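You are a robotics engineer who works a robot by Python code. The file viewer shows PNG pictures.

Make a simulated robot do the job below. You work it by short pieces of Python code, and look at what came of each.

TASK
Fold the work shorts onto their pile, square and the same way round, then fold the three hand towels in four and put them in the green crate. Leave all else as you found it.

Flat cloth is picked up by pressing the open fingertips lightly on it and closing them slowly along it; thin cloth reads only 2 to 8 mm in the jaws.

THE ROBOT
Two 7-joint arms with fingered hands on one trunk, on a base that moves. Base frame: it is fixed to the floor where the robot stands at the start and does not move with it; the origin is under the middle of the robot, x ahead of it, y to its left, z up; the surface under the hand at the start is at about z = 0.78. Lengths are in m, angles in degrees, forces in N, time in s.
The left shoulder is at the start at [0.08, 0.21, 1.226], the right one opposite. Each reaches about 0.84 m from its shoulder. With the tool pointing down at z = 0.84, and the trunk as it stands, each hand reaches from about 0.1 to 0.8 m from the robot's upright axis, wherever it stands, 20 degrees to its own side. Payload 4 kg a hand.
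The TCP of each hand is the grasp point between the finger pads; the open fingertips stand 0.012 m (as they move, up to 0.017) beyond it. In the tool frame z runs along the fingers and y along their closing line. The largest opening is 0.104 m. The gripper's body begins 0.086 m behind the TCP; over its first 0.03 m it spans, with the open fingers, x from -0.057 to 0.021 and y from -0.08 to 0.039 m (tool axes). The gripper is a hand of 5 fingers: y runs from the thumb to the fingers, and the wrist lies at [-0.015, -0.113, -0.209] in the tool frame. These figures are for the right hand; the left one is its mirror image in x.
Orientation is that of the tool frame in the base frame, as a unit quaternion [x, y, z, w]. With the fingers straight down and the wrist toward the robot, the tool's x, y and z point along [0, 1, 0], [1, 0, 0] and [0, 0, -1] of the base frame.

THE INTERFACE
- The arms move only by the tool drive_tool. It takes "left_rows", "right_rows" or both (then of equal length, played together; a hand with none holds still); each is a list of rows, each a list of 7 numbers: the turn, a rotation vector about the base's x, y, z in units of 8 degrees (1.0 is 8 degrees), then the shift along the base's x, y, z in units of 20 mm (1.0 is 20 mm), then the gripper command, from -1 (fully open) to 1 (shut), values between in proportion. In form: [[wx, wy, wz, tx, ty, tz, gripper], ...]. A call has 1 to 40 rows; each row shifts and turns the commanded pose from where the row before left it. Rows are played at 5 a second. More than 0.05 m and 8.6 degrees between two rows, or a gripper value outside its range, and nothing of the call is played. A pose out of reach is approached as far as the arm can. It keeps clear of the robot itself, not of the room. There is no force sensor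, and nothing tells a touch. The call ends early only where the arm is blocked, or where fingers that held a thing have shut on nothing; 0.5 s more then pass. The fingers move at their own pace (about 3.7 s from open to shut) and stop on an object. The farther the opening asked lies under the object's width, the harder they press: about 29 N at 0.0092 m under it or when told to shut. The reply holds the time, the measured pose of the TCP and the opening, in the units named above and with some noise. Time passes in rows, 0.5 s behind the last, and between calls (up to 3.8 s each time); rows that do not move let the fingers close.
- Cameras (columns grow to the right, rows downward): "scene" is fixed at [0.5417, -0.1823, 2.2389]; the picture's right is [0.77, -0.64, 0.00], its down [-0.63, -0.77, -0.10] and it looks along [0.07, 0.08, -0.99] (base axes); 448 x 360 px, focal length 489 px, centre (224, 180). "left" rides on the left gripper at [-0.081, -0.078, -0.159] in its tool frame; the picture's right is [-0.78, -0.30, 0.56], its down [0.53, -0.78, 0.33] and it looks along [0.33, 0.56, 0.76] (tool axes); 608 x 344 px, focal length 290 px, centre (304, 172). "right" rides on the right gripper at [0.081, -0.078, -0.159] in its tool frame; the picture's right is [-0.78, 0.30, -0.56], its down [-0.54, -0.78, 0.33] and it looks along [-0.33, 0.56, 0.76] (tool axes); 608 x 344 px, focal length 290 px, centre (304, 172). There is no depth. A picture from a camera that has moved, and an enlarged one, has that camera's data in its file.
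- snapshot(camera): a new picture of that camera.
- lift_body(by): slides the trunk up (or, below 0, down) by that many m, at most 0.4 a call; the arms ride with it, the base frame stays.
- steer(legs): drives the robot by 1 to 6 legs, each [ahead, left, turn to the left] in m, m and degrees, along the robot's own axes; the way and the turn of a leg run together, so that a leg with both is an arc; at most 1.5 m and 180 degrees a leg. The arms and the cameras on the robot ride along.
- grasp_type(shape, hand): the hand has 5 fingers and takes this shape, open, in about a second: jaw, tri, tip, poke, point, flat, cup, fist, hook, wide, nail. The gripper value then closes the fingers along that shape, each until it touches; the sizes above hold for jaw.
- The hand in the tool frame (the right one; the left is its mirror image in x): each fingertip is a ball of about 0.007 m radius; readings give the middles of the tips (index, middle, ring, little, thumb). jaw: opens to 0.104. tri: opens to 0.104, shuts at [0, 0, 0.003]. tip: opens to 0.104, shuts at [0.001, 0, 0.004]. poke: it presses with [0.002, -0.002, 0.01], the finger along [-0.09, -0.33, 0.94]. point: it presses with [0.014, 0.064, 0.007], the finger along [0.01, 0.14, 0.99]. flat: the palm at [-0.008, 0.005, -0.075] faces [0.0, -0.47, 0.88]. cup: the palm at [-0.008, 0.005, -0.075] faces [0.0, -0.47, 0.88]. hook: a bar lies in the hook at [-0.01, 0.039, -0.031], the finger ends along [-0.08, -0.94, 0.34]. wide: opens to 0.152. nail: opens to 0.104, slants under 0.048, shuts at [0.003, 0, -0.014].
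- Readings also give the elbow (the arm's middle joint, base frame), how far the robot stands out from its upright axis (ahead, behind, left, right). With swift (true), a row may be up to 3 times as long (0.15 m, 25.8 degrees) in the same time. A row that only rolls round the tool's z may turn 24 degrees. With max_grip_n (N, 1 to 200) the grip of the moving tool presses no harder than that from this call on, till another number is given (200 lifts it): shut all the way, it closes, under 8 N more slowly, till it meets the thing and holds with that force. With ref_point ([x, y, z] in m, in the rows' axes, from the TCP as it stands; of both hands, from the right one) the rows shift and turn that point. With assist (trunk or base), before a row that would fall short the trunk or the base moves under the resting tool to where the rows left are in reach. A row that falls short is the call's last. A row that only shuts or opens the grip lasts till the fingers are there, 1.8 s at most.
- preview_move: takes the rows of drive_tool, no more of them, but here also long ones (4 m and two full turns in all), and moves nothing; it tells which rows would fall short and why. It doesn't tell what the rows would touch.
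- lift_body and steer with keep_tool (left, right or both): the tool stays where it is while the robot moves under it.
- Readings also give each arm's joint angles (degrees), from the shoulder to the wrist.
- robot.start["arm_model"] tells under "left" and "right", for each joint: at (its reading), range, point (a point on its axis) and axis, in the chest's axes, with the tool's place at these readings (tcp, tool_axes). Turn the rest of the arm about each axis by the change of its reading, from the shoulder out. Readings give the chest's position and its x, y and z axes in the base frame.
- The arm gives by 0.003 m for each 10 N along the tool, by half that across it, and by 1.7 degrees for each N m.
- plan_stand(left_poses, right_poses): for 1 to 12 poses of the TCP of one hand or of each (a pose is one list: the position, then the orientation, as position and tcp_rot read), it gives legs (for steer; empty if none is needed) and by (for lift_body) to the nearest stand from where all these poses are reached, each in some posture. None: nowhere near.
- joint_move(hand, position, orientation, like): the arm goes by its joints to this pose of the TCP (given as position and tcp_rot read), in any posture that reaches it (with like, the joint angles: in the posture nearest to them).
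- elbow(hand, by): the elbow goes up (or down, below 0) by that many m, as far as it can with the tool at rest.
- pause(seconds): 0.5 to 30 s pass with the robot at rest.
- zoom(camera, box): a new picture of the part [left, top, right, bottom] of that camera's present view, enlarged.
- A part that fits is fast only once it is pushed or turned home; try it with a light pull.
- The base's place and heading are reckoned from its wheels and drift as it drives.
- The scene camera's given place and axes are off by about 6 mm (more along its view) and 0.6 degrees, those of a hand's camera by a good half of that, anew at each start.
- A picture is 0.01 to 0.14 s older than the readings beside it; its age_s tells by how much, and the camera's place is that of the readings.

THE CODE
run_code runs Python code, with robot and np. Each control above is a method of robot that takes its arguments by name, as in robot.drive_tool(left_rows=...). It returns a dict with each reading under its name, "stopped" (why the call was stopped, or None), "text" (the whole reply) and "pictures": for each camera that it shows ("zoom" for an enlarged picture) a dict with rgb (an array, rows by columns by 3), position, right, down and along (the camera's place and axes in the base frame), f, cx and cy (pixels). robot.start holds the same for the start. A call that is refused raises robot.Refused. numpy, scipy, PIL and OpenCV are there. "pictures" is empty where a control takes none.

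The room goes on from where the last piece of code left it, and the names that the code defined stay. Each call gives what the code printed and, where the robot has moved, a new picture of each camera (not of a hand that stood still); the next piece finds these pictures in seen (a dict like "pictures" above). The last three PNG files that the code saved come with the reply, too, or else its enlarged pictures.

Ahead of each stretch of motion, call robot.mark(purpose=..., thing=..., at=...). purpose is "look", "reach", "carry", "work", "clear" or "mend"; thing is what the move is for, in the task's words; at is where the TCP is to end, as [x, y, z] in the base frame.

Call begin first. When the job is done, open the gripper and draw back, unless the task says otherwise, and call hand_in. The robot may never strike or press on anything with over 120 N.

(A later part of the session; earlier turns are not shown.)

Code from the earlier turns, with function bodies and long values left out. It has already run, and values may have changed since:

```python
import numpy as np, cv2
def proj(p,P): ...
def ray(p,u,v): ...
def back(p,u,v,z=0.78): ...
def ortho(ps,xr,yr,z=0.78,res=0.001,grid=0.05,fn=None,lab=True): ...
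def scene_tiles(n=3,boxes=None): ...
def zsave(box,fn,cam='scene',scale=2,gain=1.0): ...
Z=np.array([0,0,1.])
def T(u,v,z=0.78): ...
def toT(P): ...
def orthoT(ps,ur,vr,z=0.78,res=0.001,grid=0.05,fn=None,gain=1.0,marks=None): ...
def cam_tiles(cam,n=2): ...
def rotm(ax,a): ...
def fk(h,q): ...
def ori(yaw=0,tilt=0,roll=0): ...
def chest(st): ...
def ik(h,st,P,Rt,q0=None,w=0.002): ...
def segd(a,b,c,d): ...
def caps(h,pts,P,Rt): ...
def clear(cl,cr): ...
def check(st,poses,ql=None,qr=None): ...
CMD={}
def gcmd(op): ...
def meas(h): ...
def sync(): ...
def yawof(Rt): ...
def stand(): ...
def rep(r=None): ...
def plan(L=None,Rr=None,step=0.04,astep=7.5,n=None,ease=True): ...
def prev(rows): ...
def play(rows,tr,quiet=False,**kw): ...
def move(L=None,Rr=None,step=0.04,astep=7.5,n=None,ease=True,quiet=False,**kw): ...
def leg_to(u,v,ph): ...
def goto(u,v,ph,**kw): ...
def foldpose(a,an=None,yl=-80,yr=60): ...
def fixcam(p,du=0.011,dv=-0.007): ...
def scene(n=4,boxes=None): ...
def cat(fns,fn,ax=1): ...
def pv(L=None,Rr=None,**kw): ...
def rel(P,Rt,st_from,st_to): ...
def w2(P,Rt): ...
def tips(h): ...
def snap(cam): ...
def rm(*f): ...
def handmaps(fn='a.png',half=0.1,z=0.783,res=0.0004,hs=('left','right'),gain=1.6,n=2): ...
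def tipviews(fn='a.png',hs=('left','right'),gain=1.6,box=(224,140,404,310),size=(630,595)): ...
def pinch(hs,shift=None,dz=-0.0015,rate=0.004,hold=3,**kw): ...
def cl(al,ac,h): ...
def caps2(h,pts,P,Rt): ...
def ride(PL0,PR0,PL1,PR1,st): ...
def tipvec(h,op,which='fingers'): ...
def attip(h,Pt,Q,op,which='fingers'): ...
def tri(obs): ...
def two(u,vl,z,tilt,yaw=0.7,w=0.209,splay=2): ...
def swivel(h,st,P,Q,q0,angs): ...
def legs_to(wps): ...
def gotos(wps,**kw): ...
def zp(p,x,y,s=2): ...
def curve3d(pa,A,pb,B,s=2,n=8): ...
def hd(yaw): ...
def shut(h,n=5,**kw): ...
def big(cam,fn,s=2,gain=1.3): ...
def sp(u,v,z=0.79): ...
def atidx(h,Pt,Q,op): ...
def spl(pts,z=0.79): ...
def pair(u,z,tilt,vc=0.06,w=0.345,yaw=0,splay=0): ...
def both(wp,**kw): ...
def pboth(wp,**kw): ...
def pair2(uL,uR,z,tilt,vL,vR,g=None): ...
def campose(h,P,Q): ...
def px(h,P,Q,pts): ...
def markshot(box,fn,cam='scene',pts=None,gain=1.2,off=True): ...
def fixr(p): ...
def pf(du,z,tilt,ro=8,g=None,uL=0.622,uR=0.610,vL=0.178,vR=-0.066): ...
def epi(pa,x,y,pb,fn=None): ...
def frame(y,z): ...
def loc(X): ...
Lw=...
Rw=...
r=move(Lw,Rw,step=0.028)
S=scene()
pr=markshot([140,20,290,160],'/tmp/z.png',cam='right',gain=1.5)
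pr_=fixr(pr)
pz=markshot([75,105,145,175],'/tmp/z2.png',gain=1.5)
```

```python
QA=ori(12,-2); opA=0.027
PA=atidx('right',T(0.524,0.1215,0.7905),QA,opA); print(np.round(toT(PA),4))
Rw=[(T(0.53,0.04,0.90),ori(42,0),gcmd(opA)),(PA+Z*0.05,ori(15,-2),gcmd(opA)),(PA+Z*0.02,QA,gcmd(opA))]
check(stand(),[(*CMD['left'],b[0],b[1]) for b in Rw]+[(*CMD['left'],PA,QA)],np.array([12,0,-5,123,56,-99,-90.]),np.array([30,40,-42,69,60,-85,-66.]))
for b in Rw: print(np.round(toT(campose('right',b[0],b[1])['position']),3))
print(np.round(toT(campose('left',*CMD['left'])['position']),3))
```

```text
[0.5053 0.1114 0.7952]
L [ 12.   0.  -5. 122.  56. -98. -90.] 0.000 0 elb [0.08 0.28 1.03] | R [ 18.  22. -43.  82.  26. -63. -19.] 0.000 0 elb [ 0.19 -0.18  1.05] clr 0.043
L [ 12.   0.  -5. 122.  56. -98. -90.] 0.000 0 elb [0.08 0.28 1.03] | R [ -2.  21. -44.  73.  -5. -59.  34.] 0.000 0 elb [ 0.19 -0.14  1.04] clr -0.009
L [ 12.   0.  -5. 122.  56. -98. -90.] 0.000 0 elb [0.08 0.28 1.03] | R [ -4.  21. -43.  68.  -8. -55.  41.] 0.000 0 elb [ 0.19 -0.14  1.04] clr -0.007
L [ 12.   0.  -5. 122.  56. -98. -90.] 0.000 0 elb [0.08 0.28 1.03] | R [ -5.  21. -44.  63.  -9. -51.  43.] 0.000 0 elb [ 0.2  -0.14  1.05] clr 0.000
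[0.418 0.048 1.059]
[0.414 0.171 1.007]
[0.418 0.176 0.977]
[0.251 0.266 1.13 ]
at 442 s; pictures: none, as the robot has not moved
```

```python
Lw=[(T(0.38,0.23,1.01),ori(-75,12,20),None),(T(0.38,0.295,0.965),ori(-55,10,10),None),(T(0.38,0.30,0.96),ori(-52,10,9),None)]
check(stand(),[(a[0],a[1],b[0],b[1]) for a,b in zip(Lw,Rw)],np.array([12,0,-5,123,56,-99,-90.]),np.array([30,40,-42,69,60,-85,-66.]))
r=pv(Lw,Rw); assert 'every row' in r['text']
robot.mark(purpose='reach',thing='orange hand towel (second corner)',at=PA.tolist())
r=move(Lw,Rw,step=[0.03,0.03,0.018],astep=6.5)
print(np.round(tips('right'),4))
psB=[fixr(p) for p in cam_tiles('right',2)]
_=orthoT(psB,(0.43,0.59),(0.03,0.21),z=0.7835,res=0.0002,grid=0.02,fn='/tmp/o.png',gain=1.4,marks=list(tips('right')))
pr=big('right','/tmp/z.png',gain=1.2)
```

```text
L [ 19.  -5.   2. 121.  52. -99. -89.] 0.000 0 elb [0.05 0.27 1.03] | R [ 18.  22. -43.  82.  26. -63. -19.] 0.000 0 elb [ 0.19 -0.18  1.05] clr 0.127
L [ 24.  -7.   7. 116.  47. -94. -81.] 0.000 0 elb [0.04 0.26 1.04] | R [ -2.  21. -44.  73.  -5. -59.  34.] 0.000 0 elb [ 0.19 -0.14  1.04] clr 0.070
L [ 25.  -8.   8. 116.  47. -92. -80.] 0.000 0 elb [0.04 0.26 1.04] | R [ -4.  21. -43.  68.  -8. -55.  41.] 0.000 0 elb [ 0.19 -0.14  1.04] clr 0.066
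12 rows: every row is in reach
t=445.5 stopped=None stand=[0.021 0.076 0.7   1.331]
  left T [0.3805 0.3012 0.9597] err [ 0.5  1.2 -0.3] yaw -54 z [ 0.22 -0.05 -0.97] open 0.0 q [24, -8, 8, 115, 47, -93, -80] elb [0.04 0.26 1.04]
  right T [0.5056 0.1115 0.8153] err [0.3 0.1 0.1] yaw 12 z [-0.03 -0.01 -1.  ] open 0.0279 q [-3, 21, -45, 68, -8, -55, 41] elb [ 0.19 -0.14  1.05]
[[0.5253 0.1221 0.8107]
 [0.5287 0.1055 0.8111]
 [0.5322 0.0884 0.8146]
 [0.537  0.0742 0.826 ]
 [0.4852 0.1071 0.813 ]]
at 446 s; pictures: scene, right, left, o.png, z.png
```

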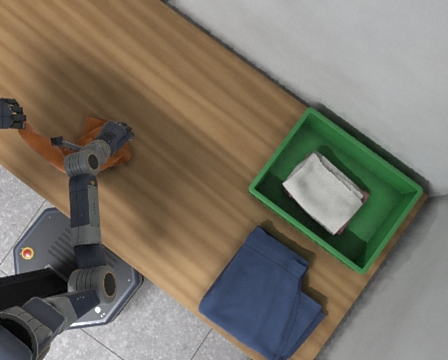

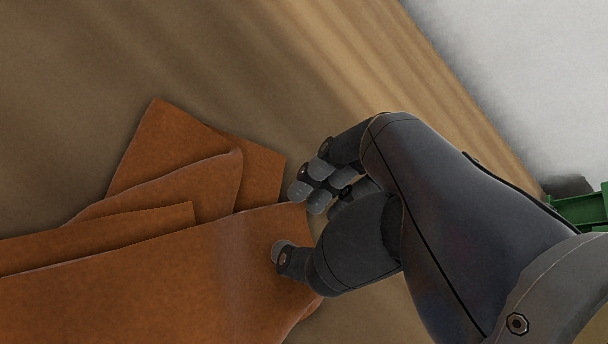

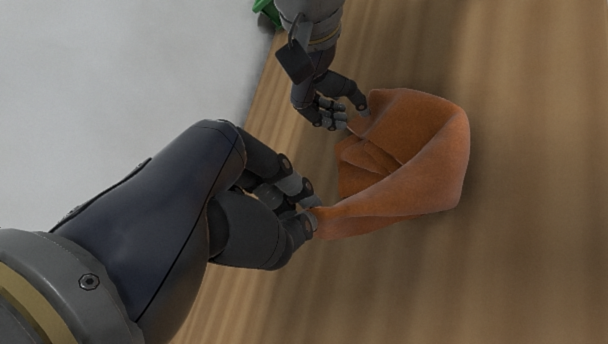

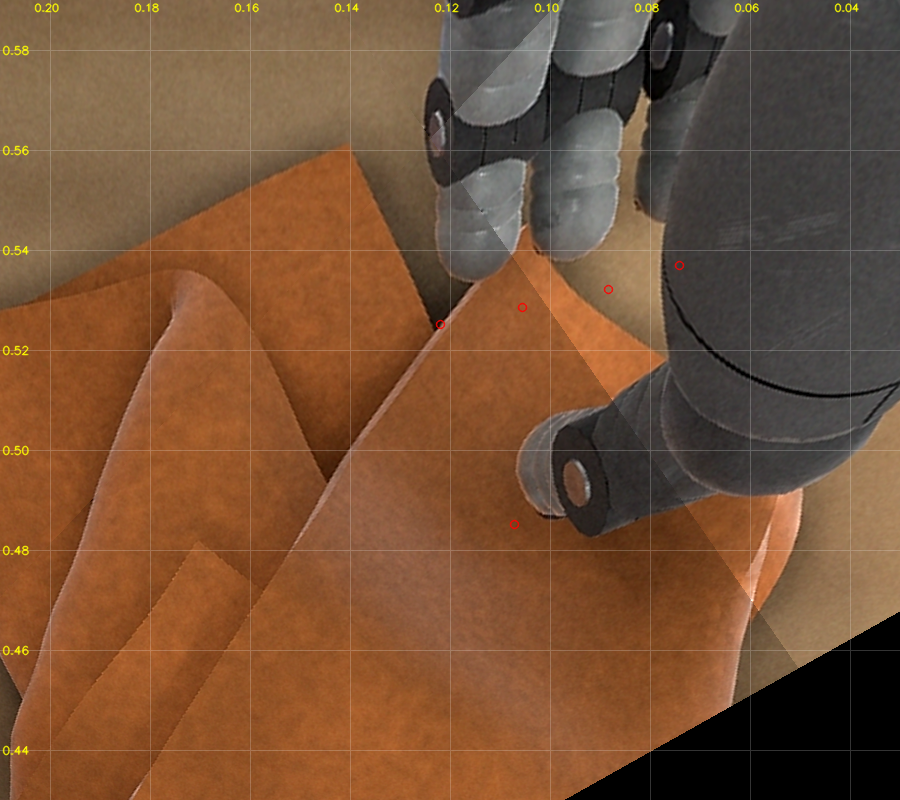

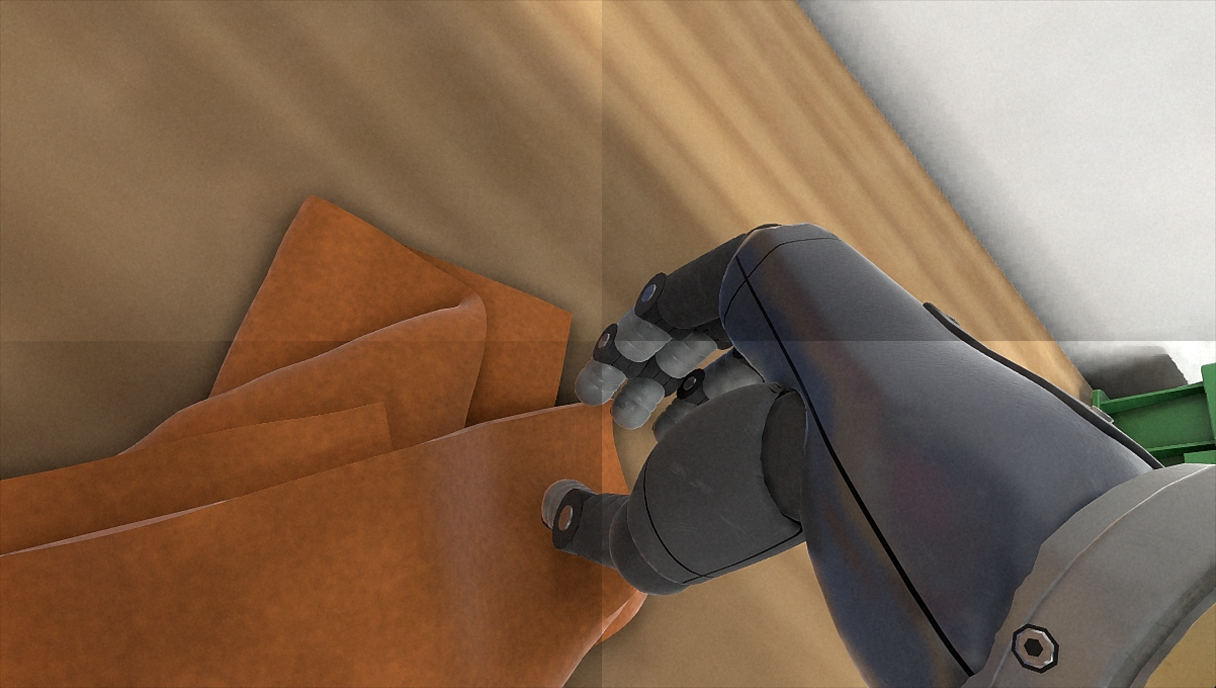

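```python
PA=atidx('right',T(0.528,0.1115,0.7905),QA,opA)
r=move(None,[(PA+Z*0.008,QA,None),(PA,QA,None)],n=4,quiet=True)
print(np.round(tips('right'),4))
pr=markshot([220,130,400,310],'/tmp/z2.png',cam='right',gain=1.4)
r=pinch(['right'],dz=-0.003,shift={'right':-0.007},rate=0.003,max_grip_n=20)
print(np.round(tips('right'),4))
pr=markshot([220,130,400,310],'/tmp/z.png',cam='right',gain=1.4)
pl=markshot([300,70,440,190],'/tmp/z3.png',cam='left',gain=1.7)
```

```text
[[0.529  0.1126 0.7914]
 [0.5324 0.096  0.7917]
 [0.5359 0.0789 0.7953]
 [0.5407 0.0647 0.8067]
 [0.4889 0.0976 0.7936]]
t=449.5 stopped=None stand=[0.021 0.076 0.7   1.331]
  left T [0.3801 0.3013 0.9594] err [ 0.1  1.3 -0.6] yaw -54 z [ 0.23 -0.05 -0.97] open 0.0 q [24, -8, 8, 115, 47, -93, -80] elb [0.04 0.26 1.04]
  right T [0.5027 0.1013 0.7939] err [0.2 1.3 1.7] yaw 12 z [-0.03 -0.01 -1.  ] open 0.0061 q [-2, 19, -45, 65, -9, -50, 41] elb [ 0.19 -0.14  1.04]
[[0.5102 0.1079 0.791 ]
 [0.5126 0.0918 0.7919]
 [0.5152 0.0758 0.7936]
 [0.5206 0.0609 0.8058]
 [0.5062 0.1024 0.7965]]
at 449 s; pictures: scene, right, z2.png, z.png, z3.png
```

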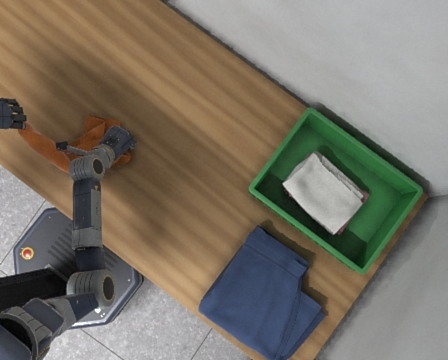

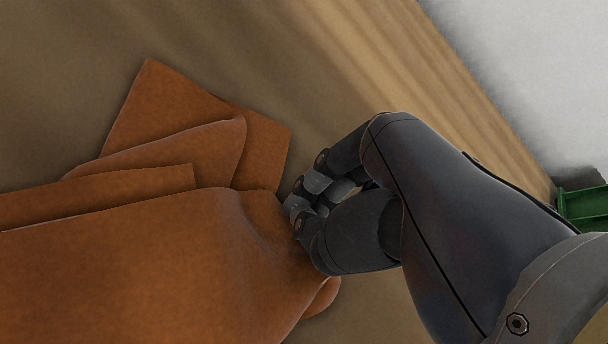

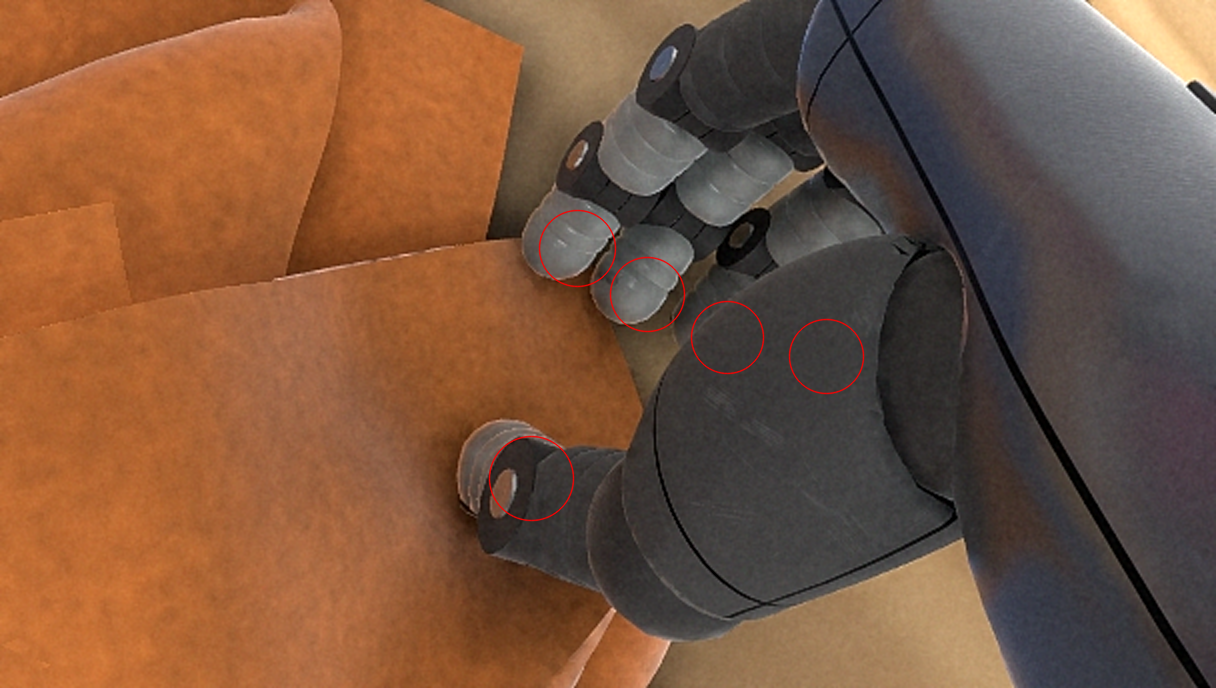

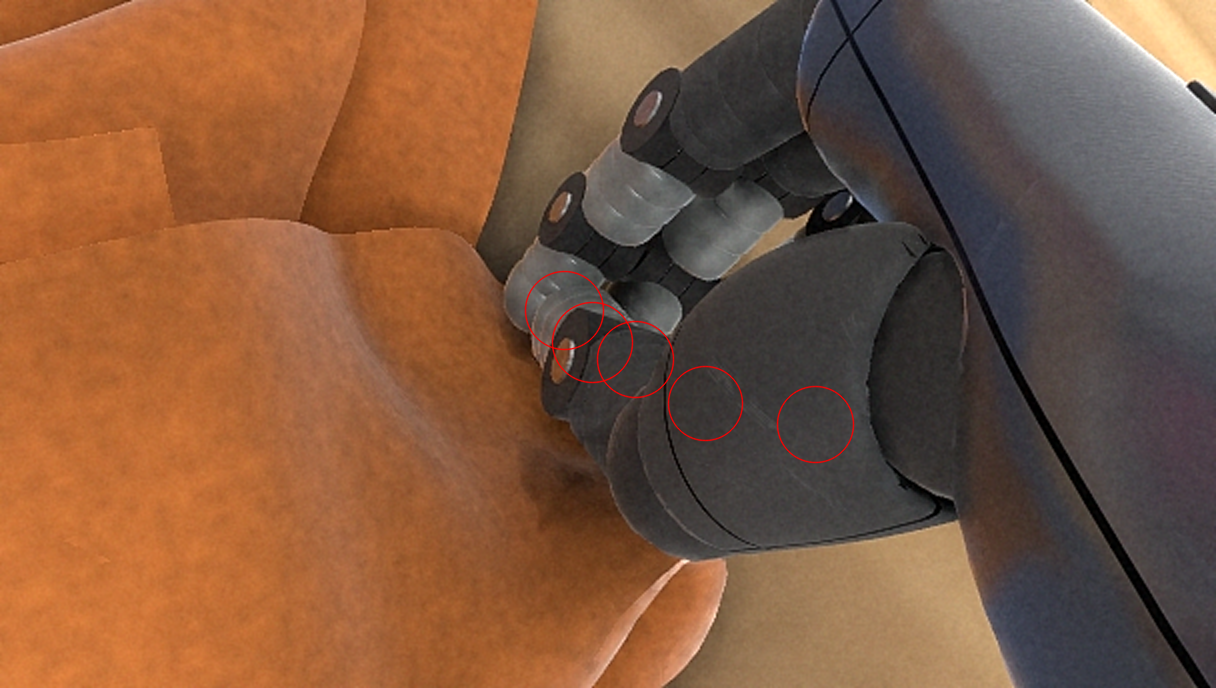

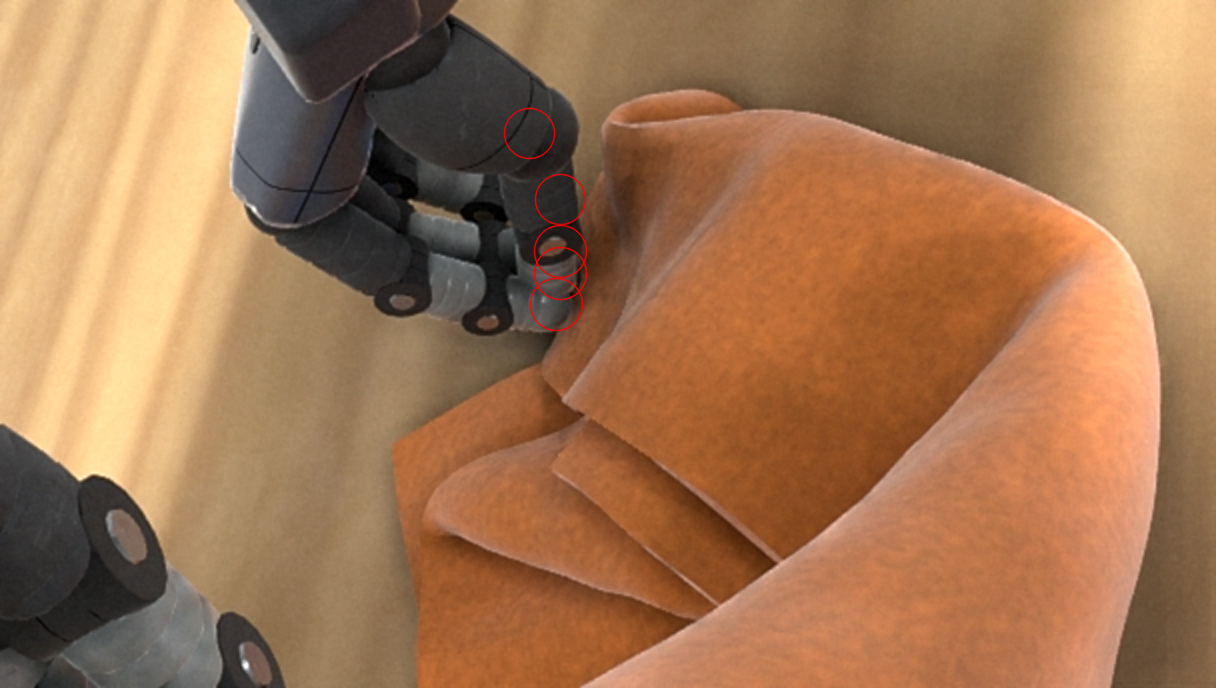

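```python
robot.mark(purpose='mend',thing='orange hand towel (pinch the second corner again)',at=PA.tolist())
QB=ori(12,2.5); opB=0.031
PB=atidx('right',T(0.528,0.1115,0.7905),QB,opB); PB[2]=0.7935
r=move(None,[(PB,ori(12,-2),gcmd(opB))],n=7,ease=False,quiet=True)
r=move(None,[(PB,QB,None)],n=2,ease=False)
print(np.round(tips('right'),4))
pr=markshot([220,130,400,310],'/tmp/z.png',cam='right',gain=1.4)
pl=markshot([300,70,440,190],'/tmp/z3.png',cam='left',gain=1.7)
```

```text
t=452.9 stopped=None stand=[0.021 0.076 0.7   1.331]
  left T [0.38   0.3011 0.9596] err [-0.   1.1 -0.4] yaw -54 z [ 0.22 -0.05 -0.97] open 0.0 q [24, -8, 8, 115, 47, -93, -80] elb [0.04 0.26 1.04]
  right T [0.5066 0.1013 0.7957] err [-0.5  0.4  2.2] yaw 12 z [ 0.04  0.01 -1.  ] open 0.0303 q [-2, 17, -45, 66, -15, -47, 44] elb [ 0.18 -0.15  1.04]
[[0.5265 0.1121 0.7928]
 [0.5317 0.0952 0.7926]
 [0.5352 0.0782 0.7957]
 [0.539  0.0649 0.8088]
 [0.4843 0.096  0.792 ]]
at 453 s; pictures: scene, right, z.png, z3.png
```

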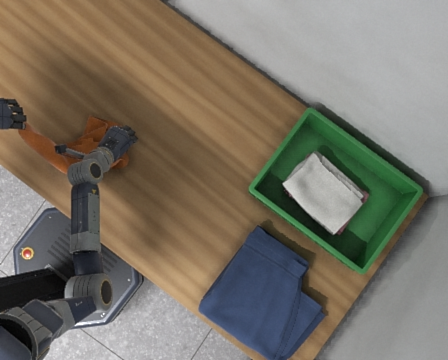

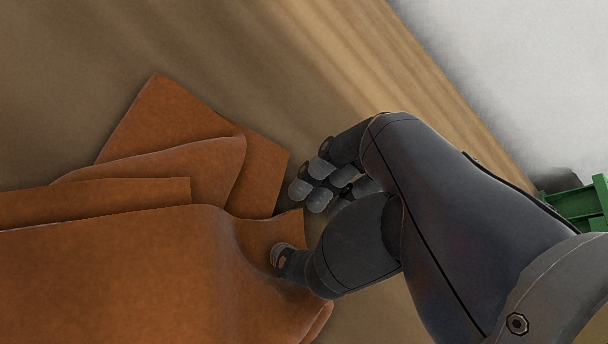

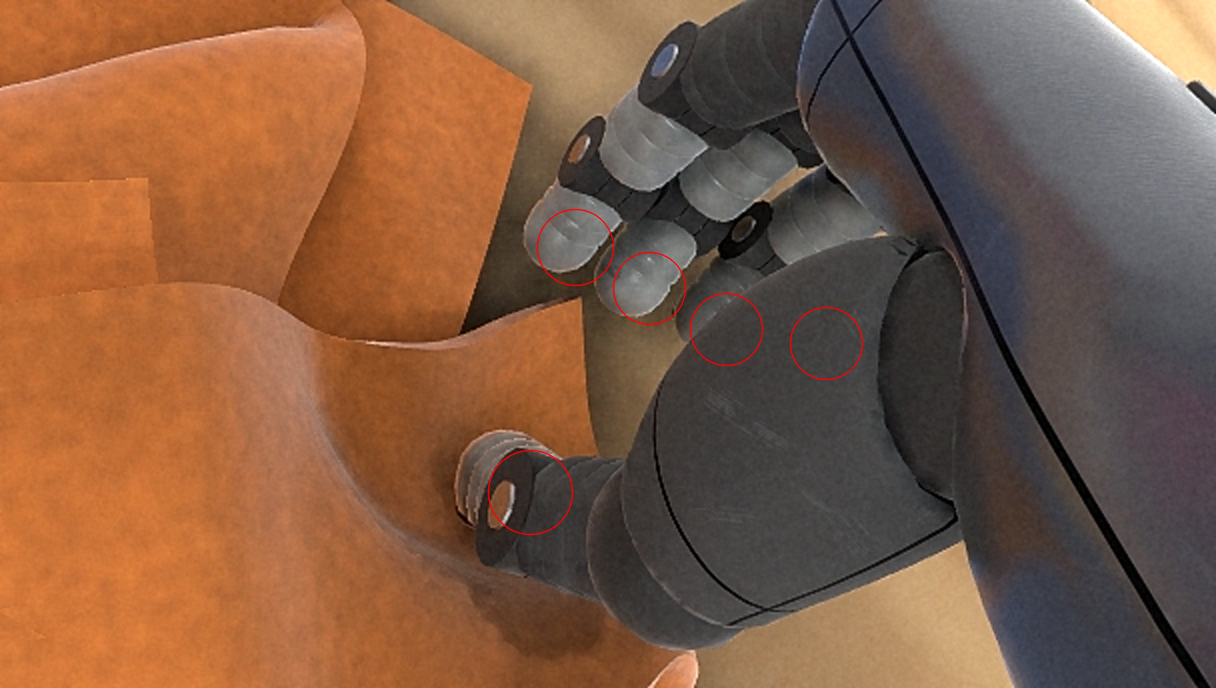

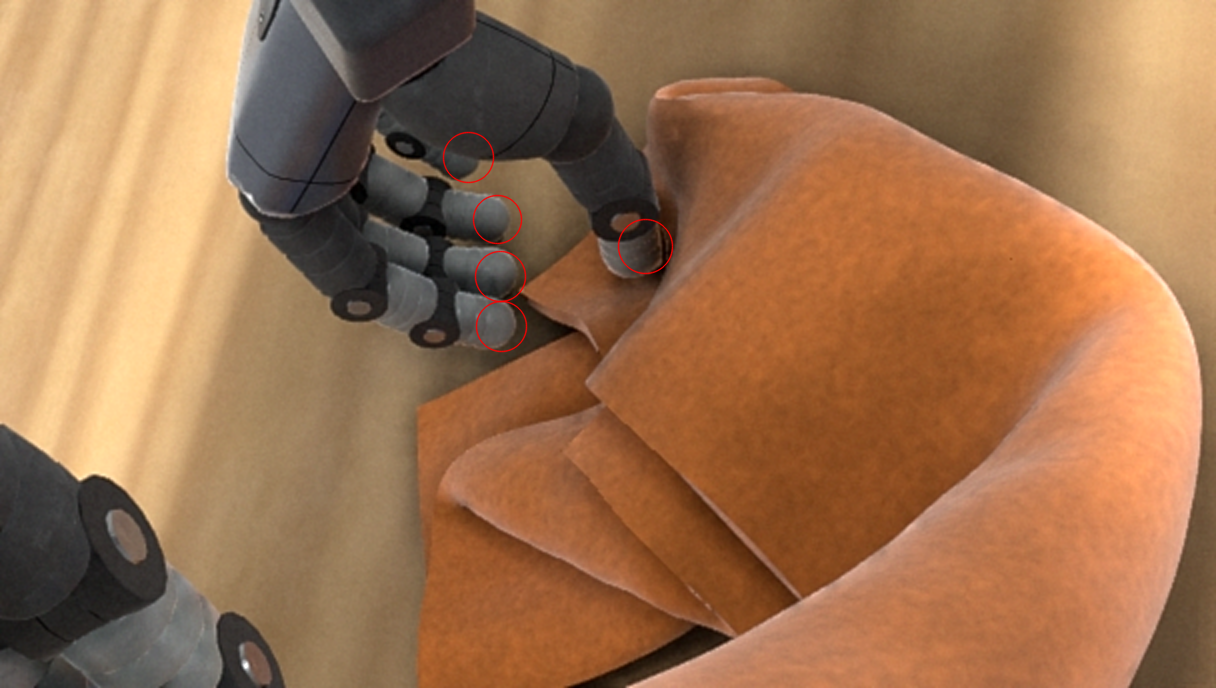

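```python
pr_=fixr(pr)
print('tip',tri([(pr_,580/2,298/2),(pl,521/2,292/2)]))
e=curve3d(pr_,[(580,298),(520,315),(460,338),(420,346),(370,343),(320,335)],pl,[(521,292),(550,312),(580,328),(590,340),(600,355)],n=6)
print('index by cams',tri([(pr_,566/2,232/2),(pl,494/2,326/2)]),'middle',tri([(pr_,640/2,280/2),(pl,495/2,271/2)]))
```

```text
tip (array([0.51804353, 0.10518815, 0.79696527]), [0.0003, 0.0003])
[0.52  0.104 0.793] 0.0
[0.511 0.11  0.793] 0.0
[0.501 0.116 0.793] 0.0
[0.497 0.121 0.786] 0.0004
[0.481 0.132 0.805] 0.0005
[0.472 0.14  0.815] 0.0001
index by cams (array([0.52703694, 0.11336491, 0.79550023]), [0.0003, 0.0003]) middle (array([0.52941709, 0.09694092, 0.79759046]), [0.0001, 0.0001])
at 453 s; pictures: none, as the robot has not moved
```

```python
QC=ori(12,-5.5)
th=T(0.4845,0.096,0.7905)
r=move(None,[(attip('right',th,QC,0.031,'thumb'),QC,None)],n=3,quiet=True)
print(np.round(tips('right'),4))
wp=[(attip('right',th+hd(12)*0.001,ori(12,-7),0.021,'thumb'),ori(12,-7),gcmd(0.021)),(attip('right',th+hd(12)*0.003,ori(12,-8),0.0125,'thumb'),ori(12,-8),gcmd(0.0125))]
r=move(None,wp,n=6,ease=False,quiet=True)
print(np.round(tips('right'),4))
pr=markshot([220,130,400,310],'/tmp/z.png',cam='right',gain=1.4)
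pl=markshot([300,70,440,190],'/tmp/z3.png',cam='left',gain=1.7)
```

```text
[[0.5268 0.1122 0.7885]
 [0.532  0.0953 0.7879]
 [0.5358 0.0783 0.791 ]
 [0.5413 0.0654 0.8038]
 [0.4857 0.097  0.7937]]
[[0.5082 0.1073 0.7881]
 [0.513  0.0911 0.7881]
 [0.5136 0.074  0.7919]
 [0.5204 0.0607 0.8035]
 [0.4973 0.1006 0.7933]]
at 456 s; pictures: scene, right, z.png, z3.png
```

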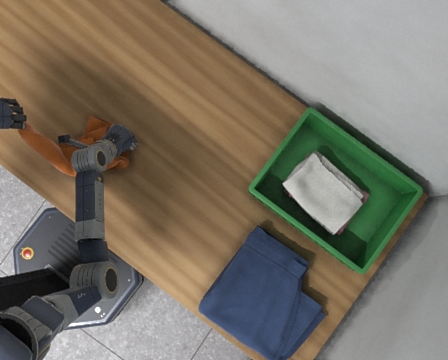

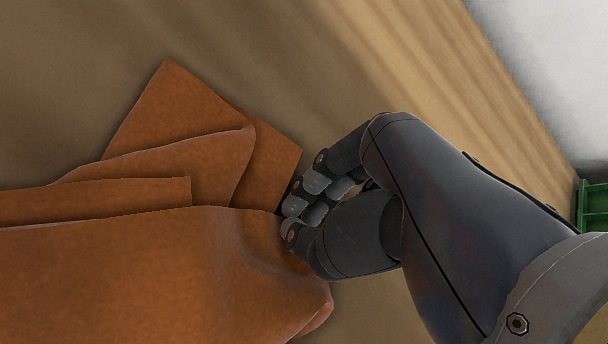

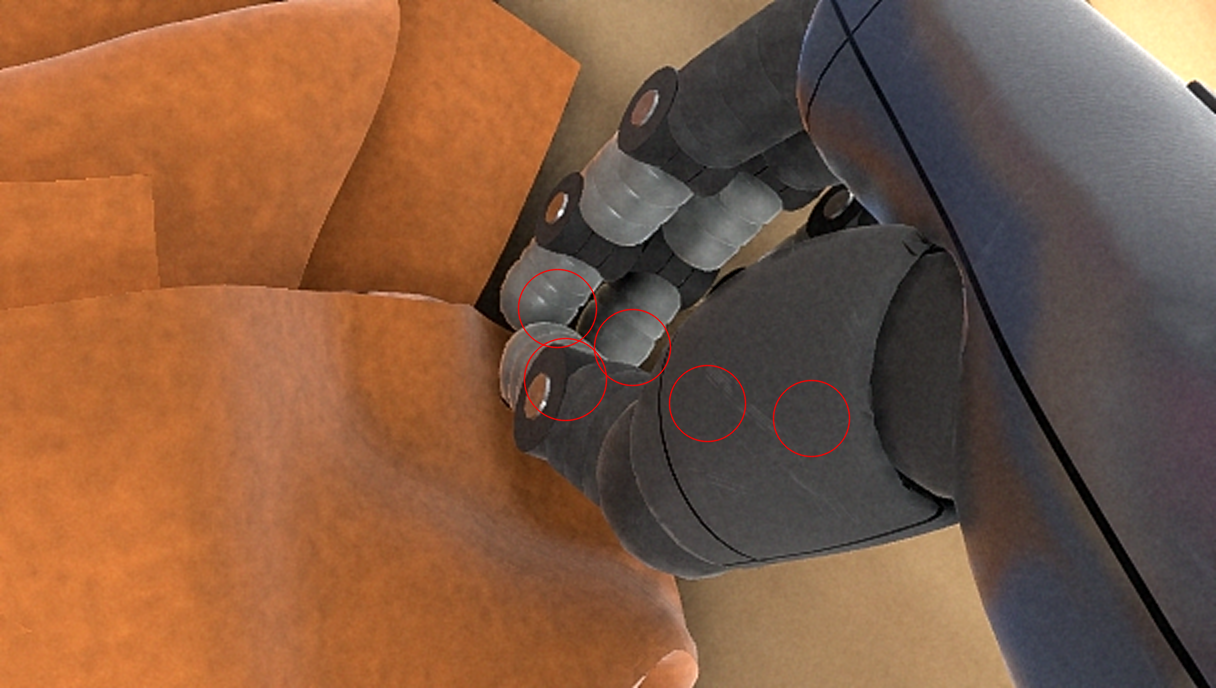

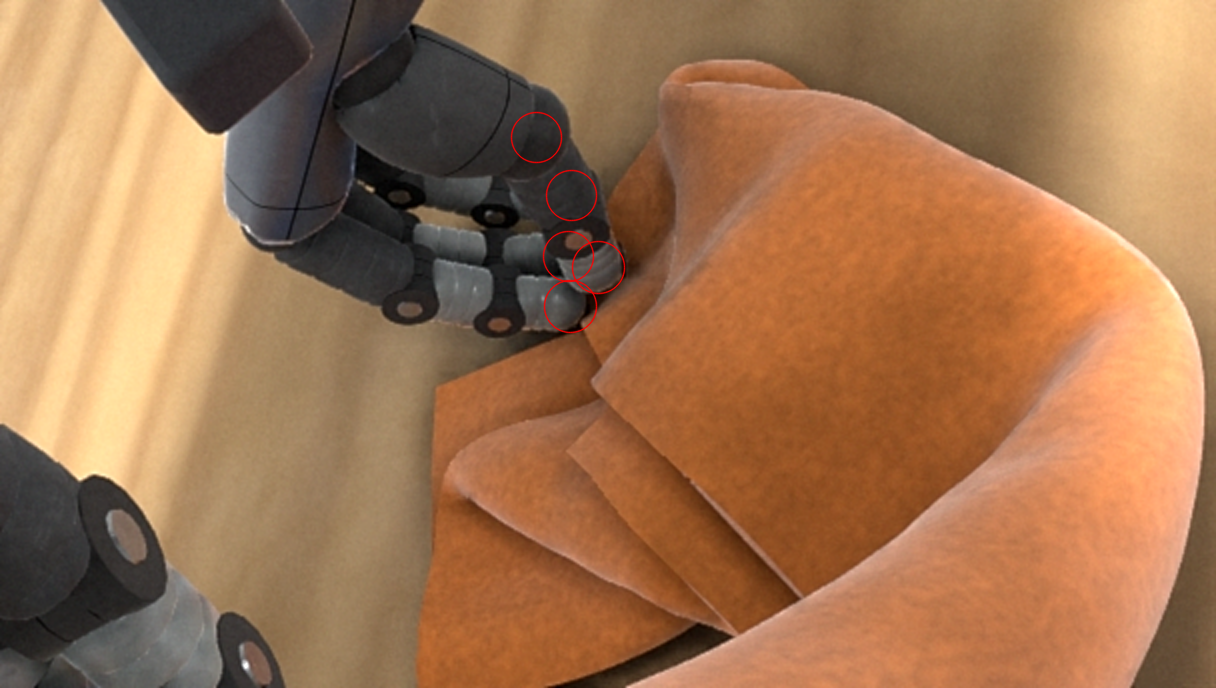

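```python
QB=ori(20,1.5)
r=move(None,[(CMD['right'][0]+Z*0.014,ori(14,-4),gcmd(0.016)),(T(0.50,0.095,0.822),QB,gcmd(0.034))],n=5,ease=False)
print(np.round(tips('right'),4))
pr=markshot([200,130,400,330],'/tmp/z.png',cam='right',gain=1.4); pr_=fixr(pr)
pl=markshot([300,70,440,190],'/tmp/z3.png',cam='left',gain=1.7)
psB=[fixr(p) for p in cam_tiles('right',2)]
_=orthoT(psB,(0.43,0.59),(0.03,0.21),z=0.7845,res=0.0002,grid=0.02,fn='/tmp/o.png',gain=1.4,marks=list(tips('right')))
```

```text
t=457.4 stopped=None stand=[0.021 0.076 0.7   1.332]
  left T [0.3803 0.3011 0.9595] err [ 0.3  1.1 -0.5] yaw -54 z [ 0.22 -0.05 -0.97] open 0.0 q [24, -8, 8, 115, 47, -92, -80] elb [0.04 0.26 1.04]
  right T [0.4999 0.095  0.8228] err [-0.1 -0.   0.8] yaw 20 z [ 0.03  0.01 -1.  ] open 0.0313 q [6, 15, -47, 74, -5, -49, 27] elb [ 0.16 -0.15  1.04]
[[0.5207 0.1083 0.819 ]
 [0.5257 0.0922 0.8193]
 [0.5325 0.0767 0.8234]
 [0.5385 0.0637 0.8356]
 [0.4763 0.0857 0.8185]]
at 457 s; pictures: scene, right, z.png, z3.png, o.png
```

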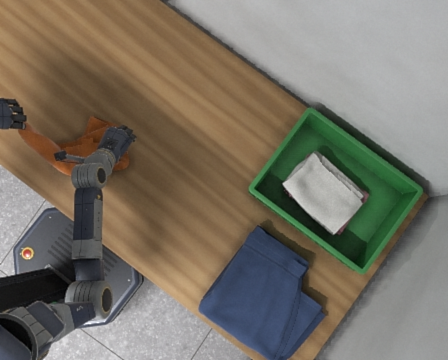

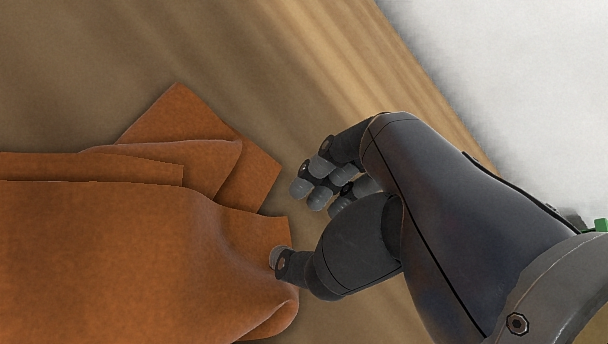

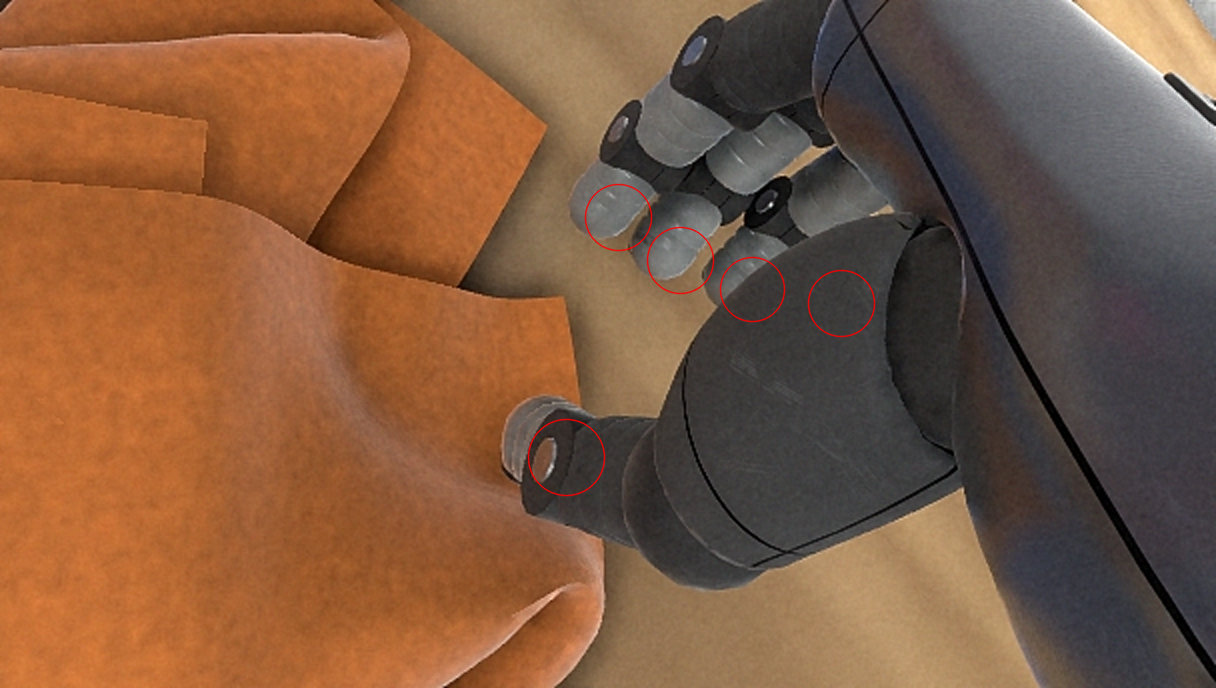

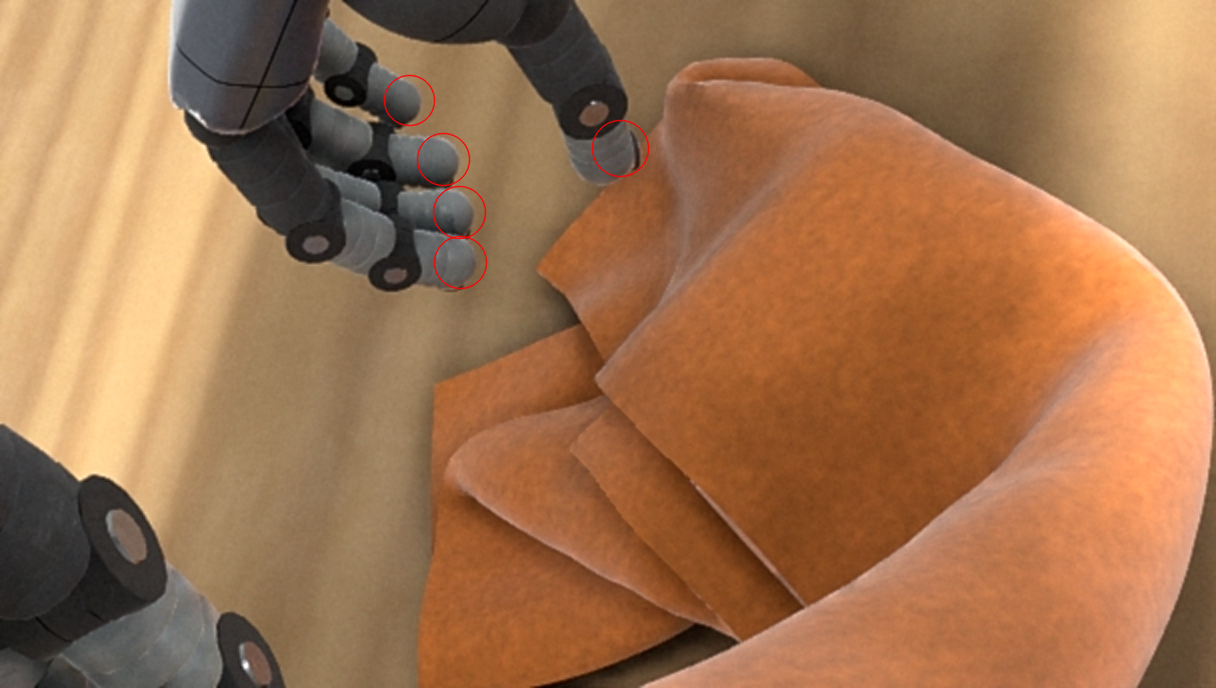

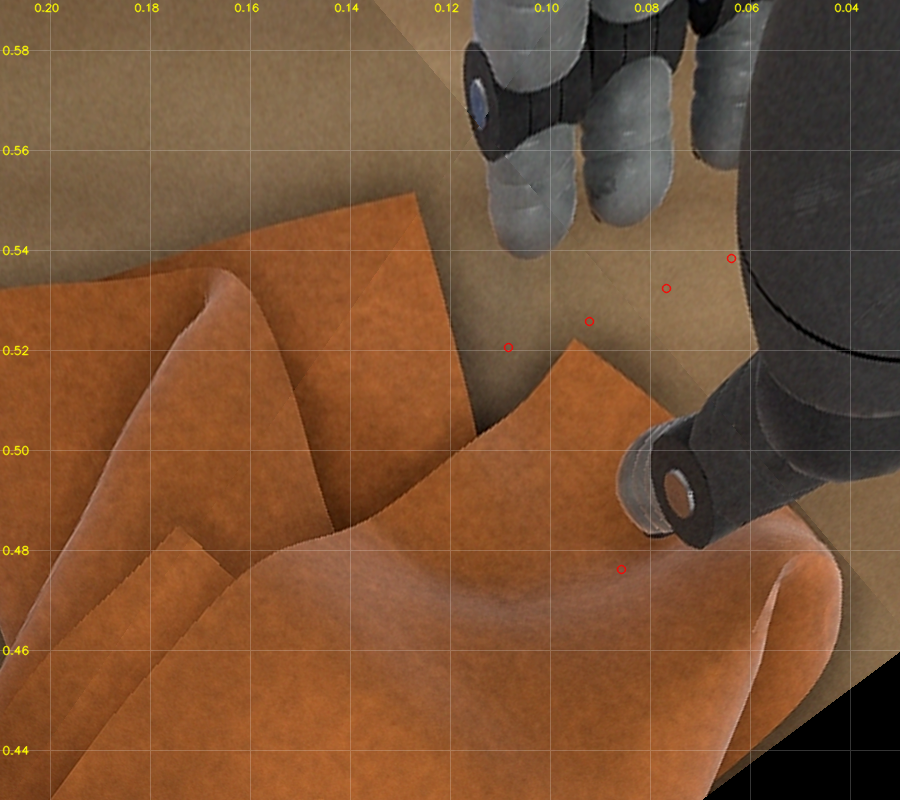

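```python
opB=0.028; Qd=ori(12,-7); Ql=ori(12,1.8)
F0=T(0.506,0.094,0.7885); F1=T(0.545,0.087,0.7885)
wp=[(attip('right',F0+Z*0.012,Qd,opB),Qd,gcmd(opB)),(attip('right',F0,Qd,opB),Qd,None)]
r=move(None,wp,step=0.012,quiet=True)
print(np.round(tips('right'),4))
wp=[(attip('right',F1,Qd,opB),Qd,None)]
r=move(None,wp,step=0.012,quiet=True)
r=move(None,[(attip('right',F1,Ql,opB),Ql,None)],n=3)
print(np.round(tips('right'),4))
pr=markshot([200,130,400,330],'/tmp/z.png',cam='right',gain=1.4); pr_=fixr(pr)
pl=markshot([280,70,440,190],'/tmp/z3.png',cam='left',gain=1.7)
```

```text
[[0.5046 0.1029 0.7907]
 [0.5089 0.0858 0.7908]
 [0.5135 0.0701 0.7944]
 [0.5193 0.0554 0.8058]
 [0.4652 0.0878 0.7962]]
t=461.5 stopped=None stand=[0.021 0.076 0.7   1.332]
  left T [0.3802 0.3011 0.9595] err [ 0.2  1.1 -0.5] yaw -54 z [ 0.22 -0.05 -0.97] open 0.0 q [24, -8, 8, 115, 47, -92, -80] elb [0.04 0.26 1.04]
  right T [0.5233 0.0855 0.7947] err [-0.5  0.5  2.9] yaw 12 z [ 0.03  0.01 -1.  ] open 0.0275 q [1, 19, -45, 64, -11, -45, 40] elb [ 0.18 -0.15  1.04]
[[0.5439 0.0961 0.7898]
 [0.5475 0.0785 0.7902]
 [0.5507 0.0632 0.7952]
 [0.5548 0.0481 0.8068]
 [0.5025 0.0811 0.7912]]
at 461 s; pictures: scene, right, z.png, z3.png
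```

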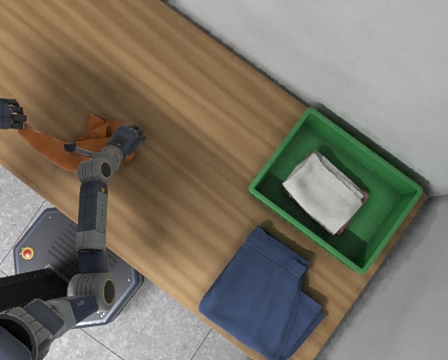

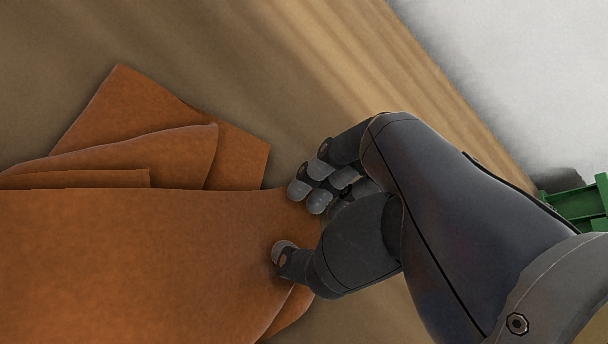

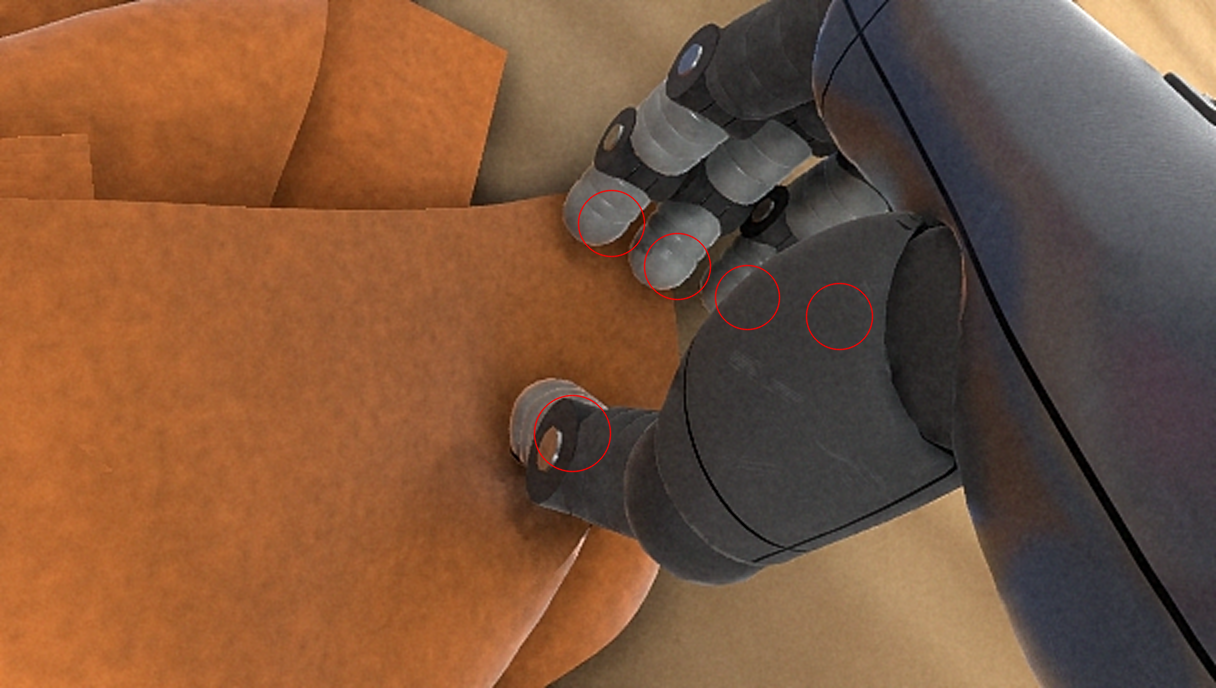

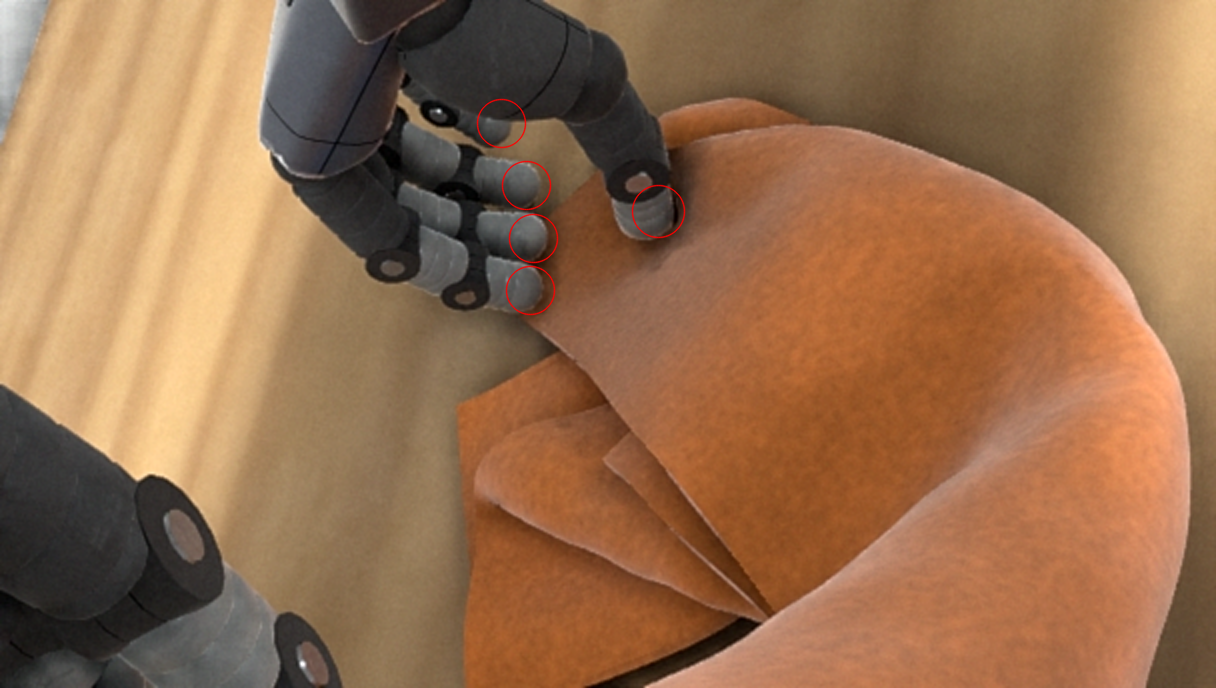

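```python
P,Qc=CMD['right']; CMD['right']=(P,Qc)
r=move(None,[(P-Z*0.001,ori(12,3),None)],n=1,ease=False,quiet=True)
r=pinch(['right'],dz=-0.001,shift={'right':-0.004},rate=0.0028,max_grip_n=20)
print(np.round(tips('right'),4))
pr=markshot([200,130,400,330],'/tmp/z.png',cam='right',gain=1.4)
pl=markshot([280,70,440,190],'/tmp/z3.png',cam='left',gain=1.7)
```

```text
t=465.7 stopped=None stand=[0.021 0.076 0.7   1.332]
  left T [0.3802 0.3009 0.9595] err [ 0.2  0.9 -0.5] yaw -54 z [ 0.22 -0.05 -0.97] open 0.0 q [24, -8, 8, 115, 47, -92, -80] elb [0.04 0.26 1.04]
  right T [0.5214 0.0844 0.7932] err [1.5 0.2 3.4] yaw 12 z [ 0.06  0.01 -1.  ] open 0.0068 q [2, 17, -45, 65, -14, -44, 41] elb [ 0.17 -0.15  1.04]
[[0.5304 0.092  0.7899]
 [0.5331 0.0757 0.7912]
 [0.5327 0.0588 0.793 ]
 [0.5374 0.0441 0.8061]
 [0.5165 0.0847 0.7923]]
at 466 s; pictures: scene, right, z.png, z3.png
```

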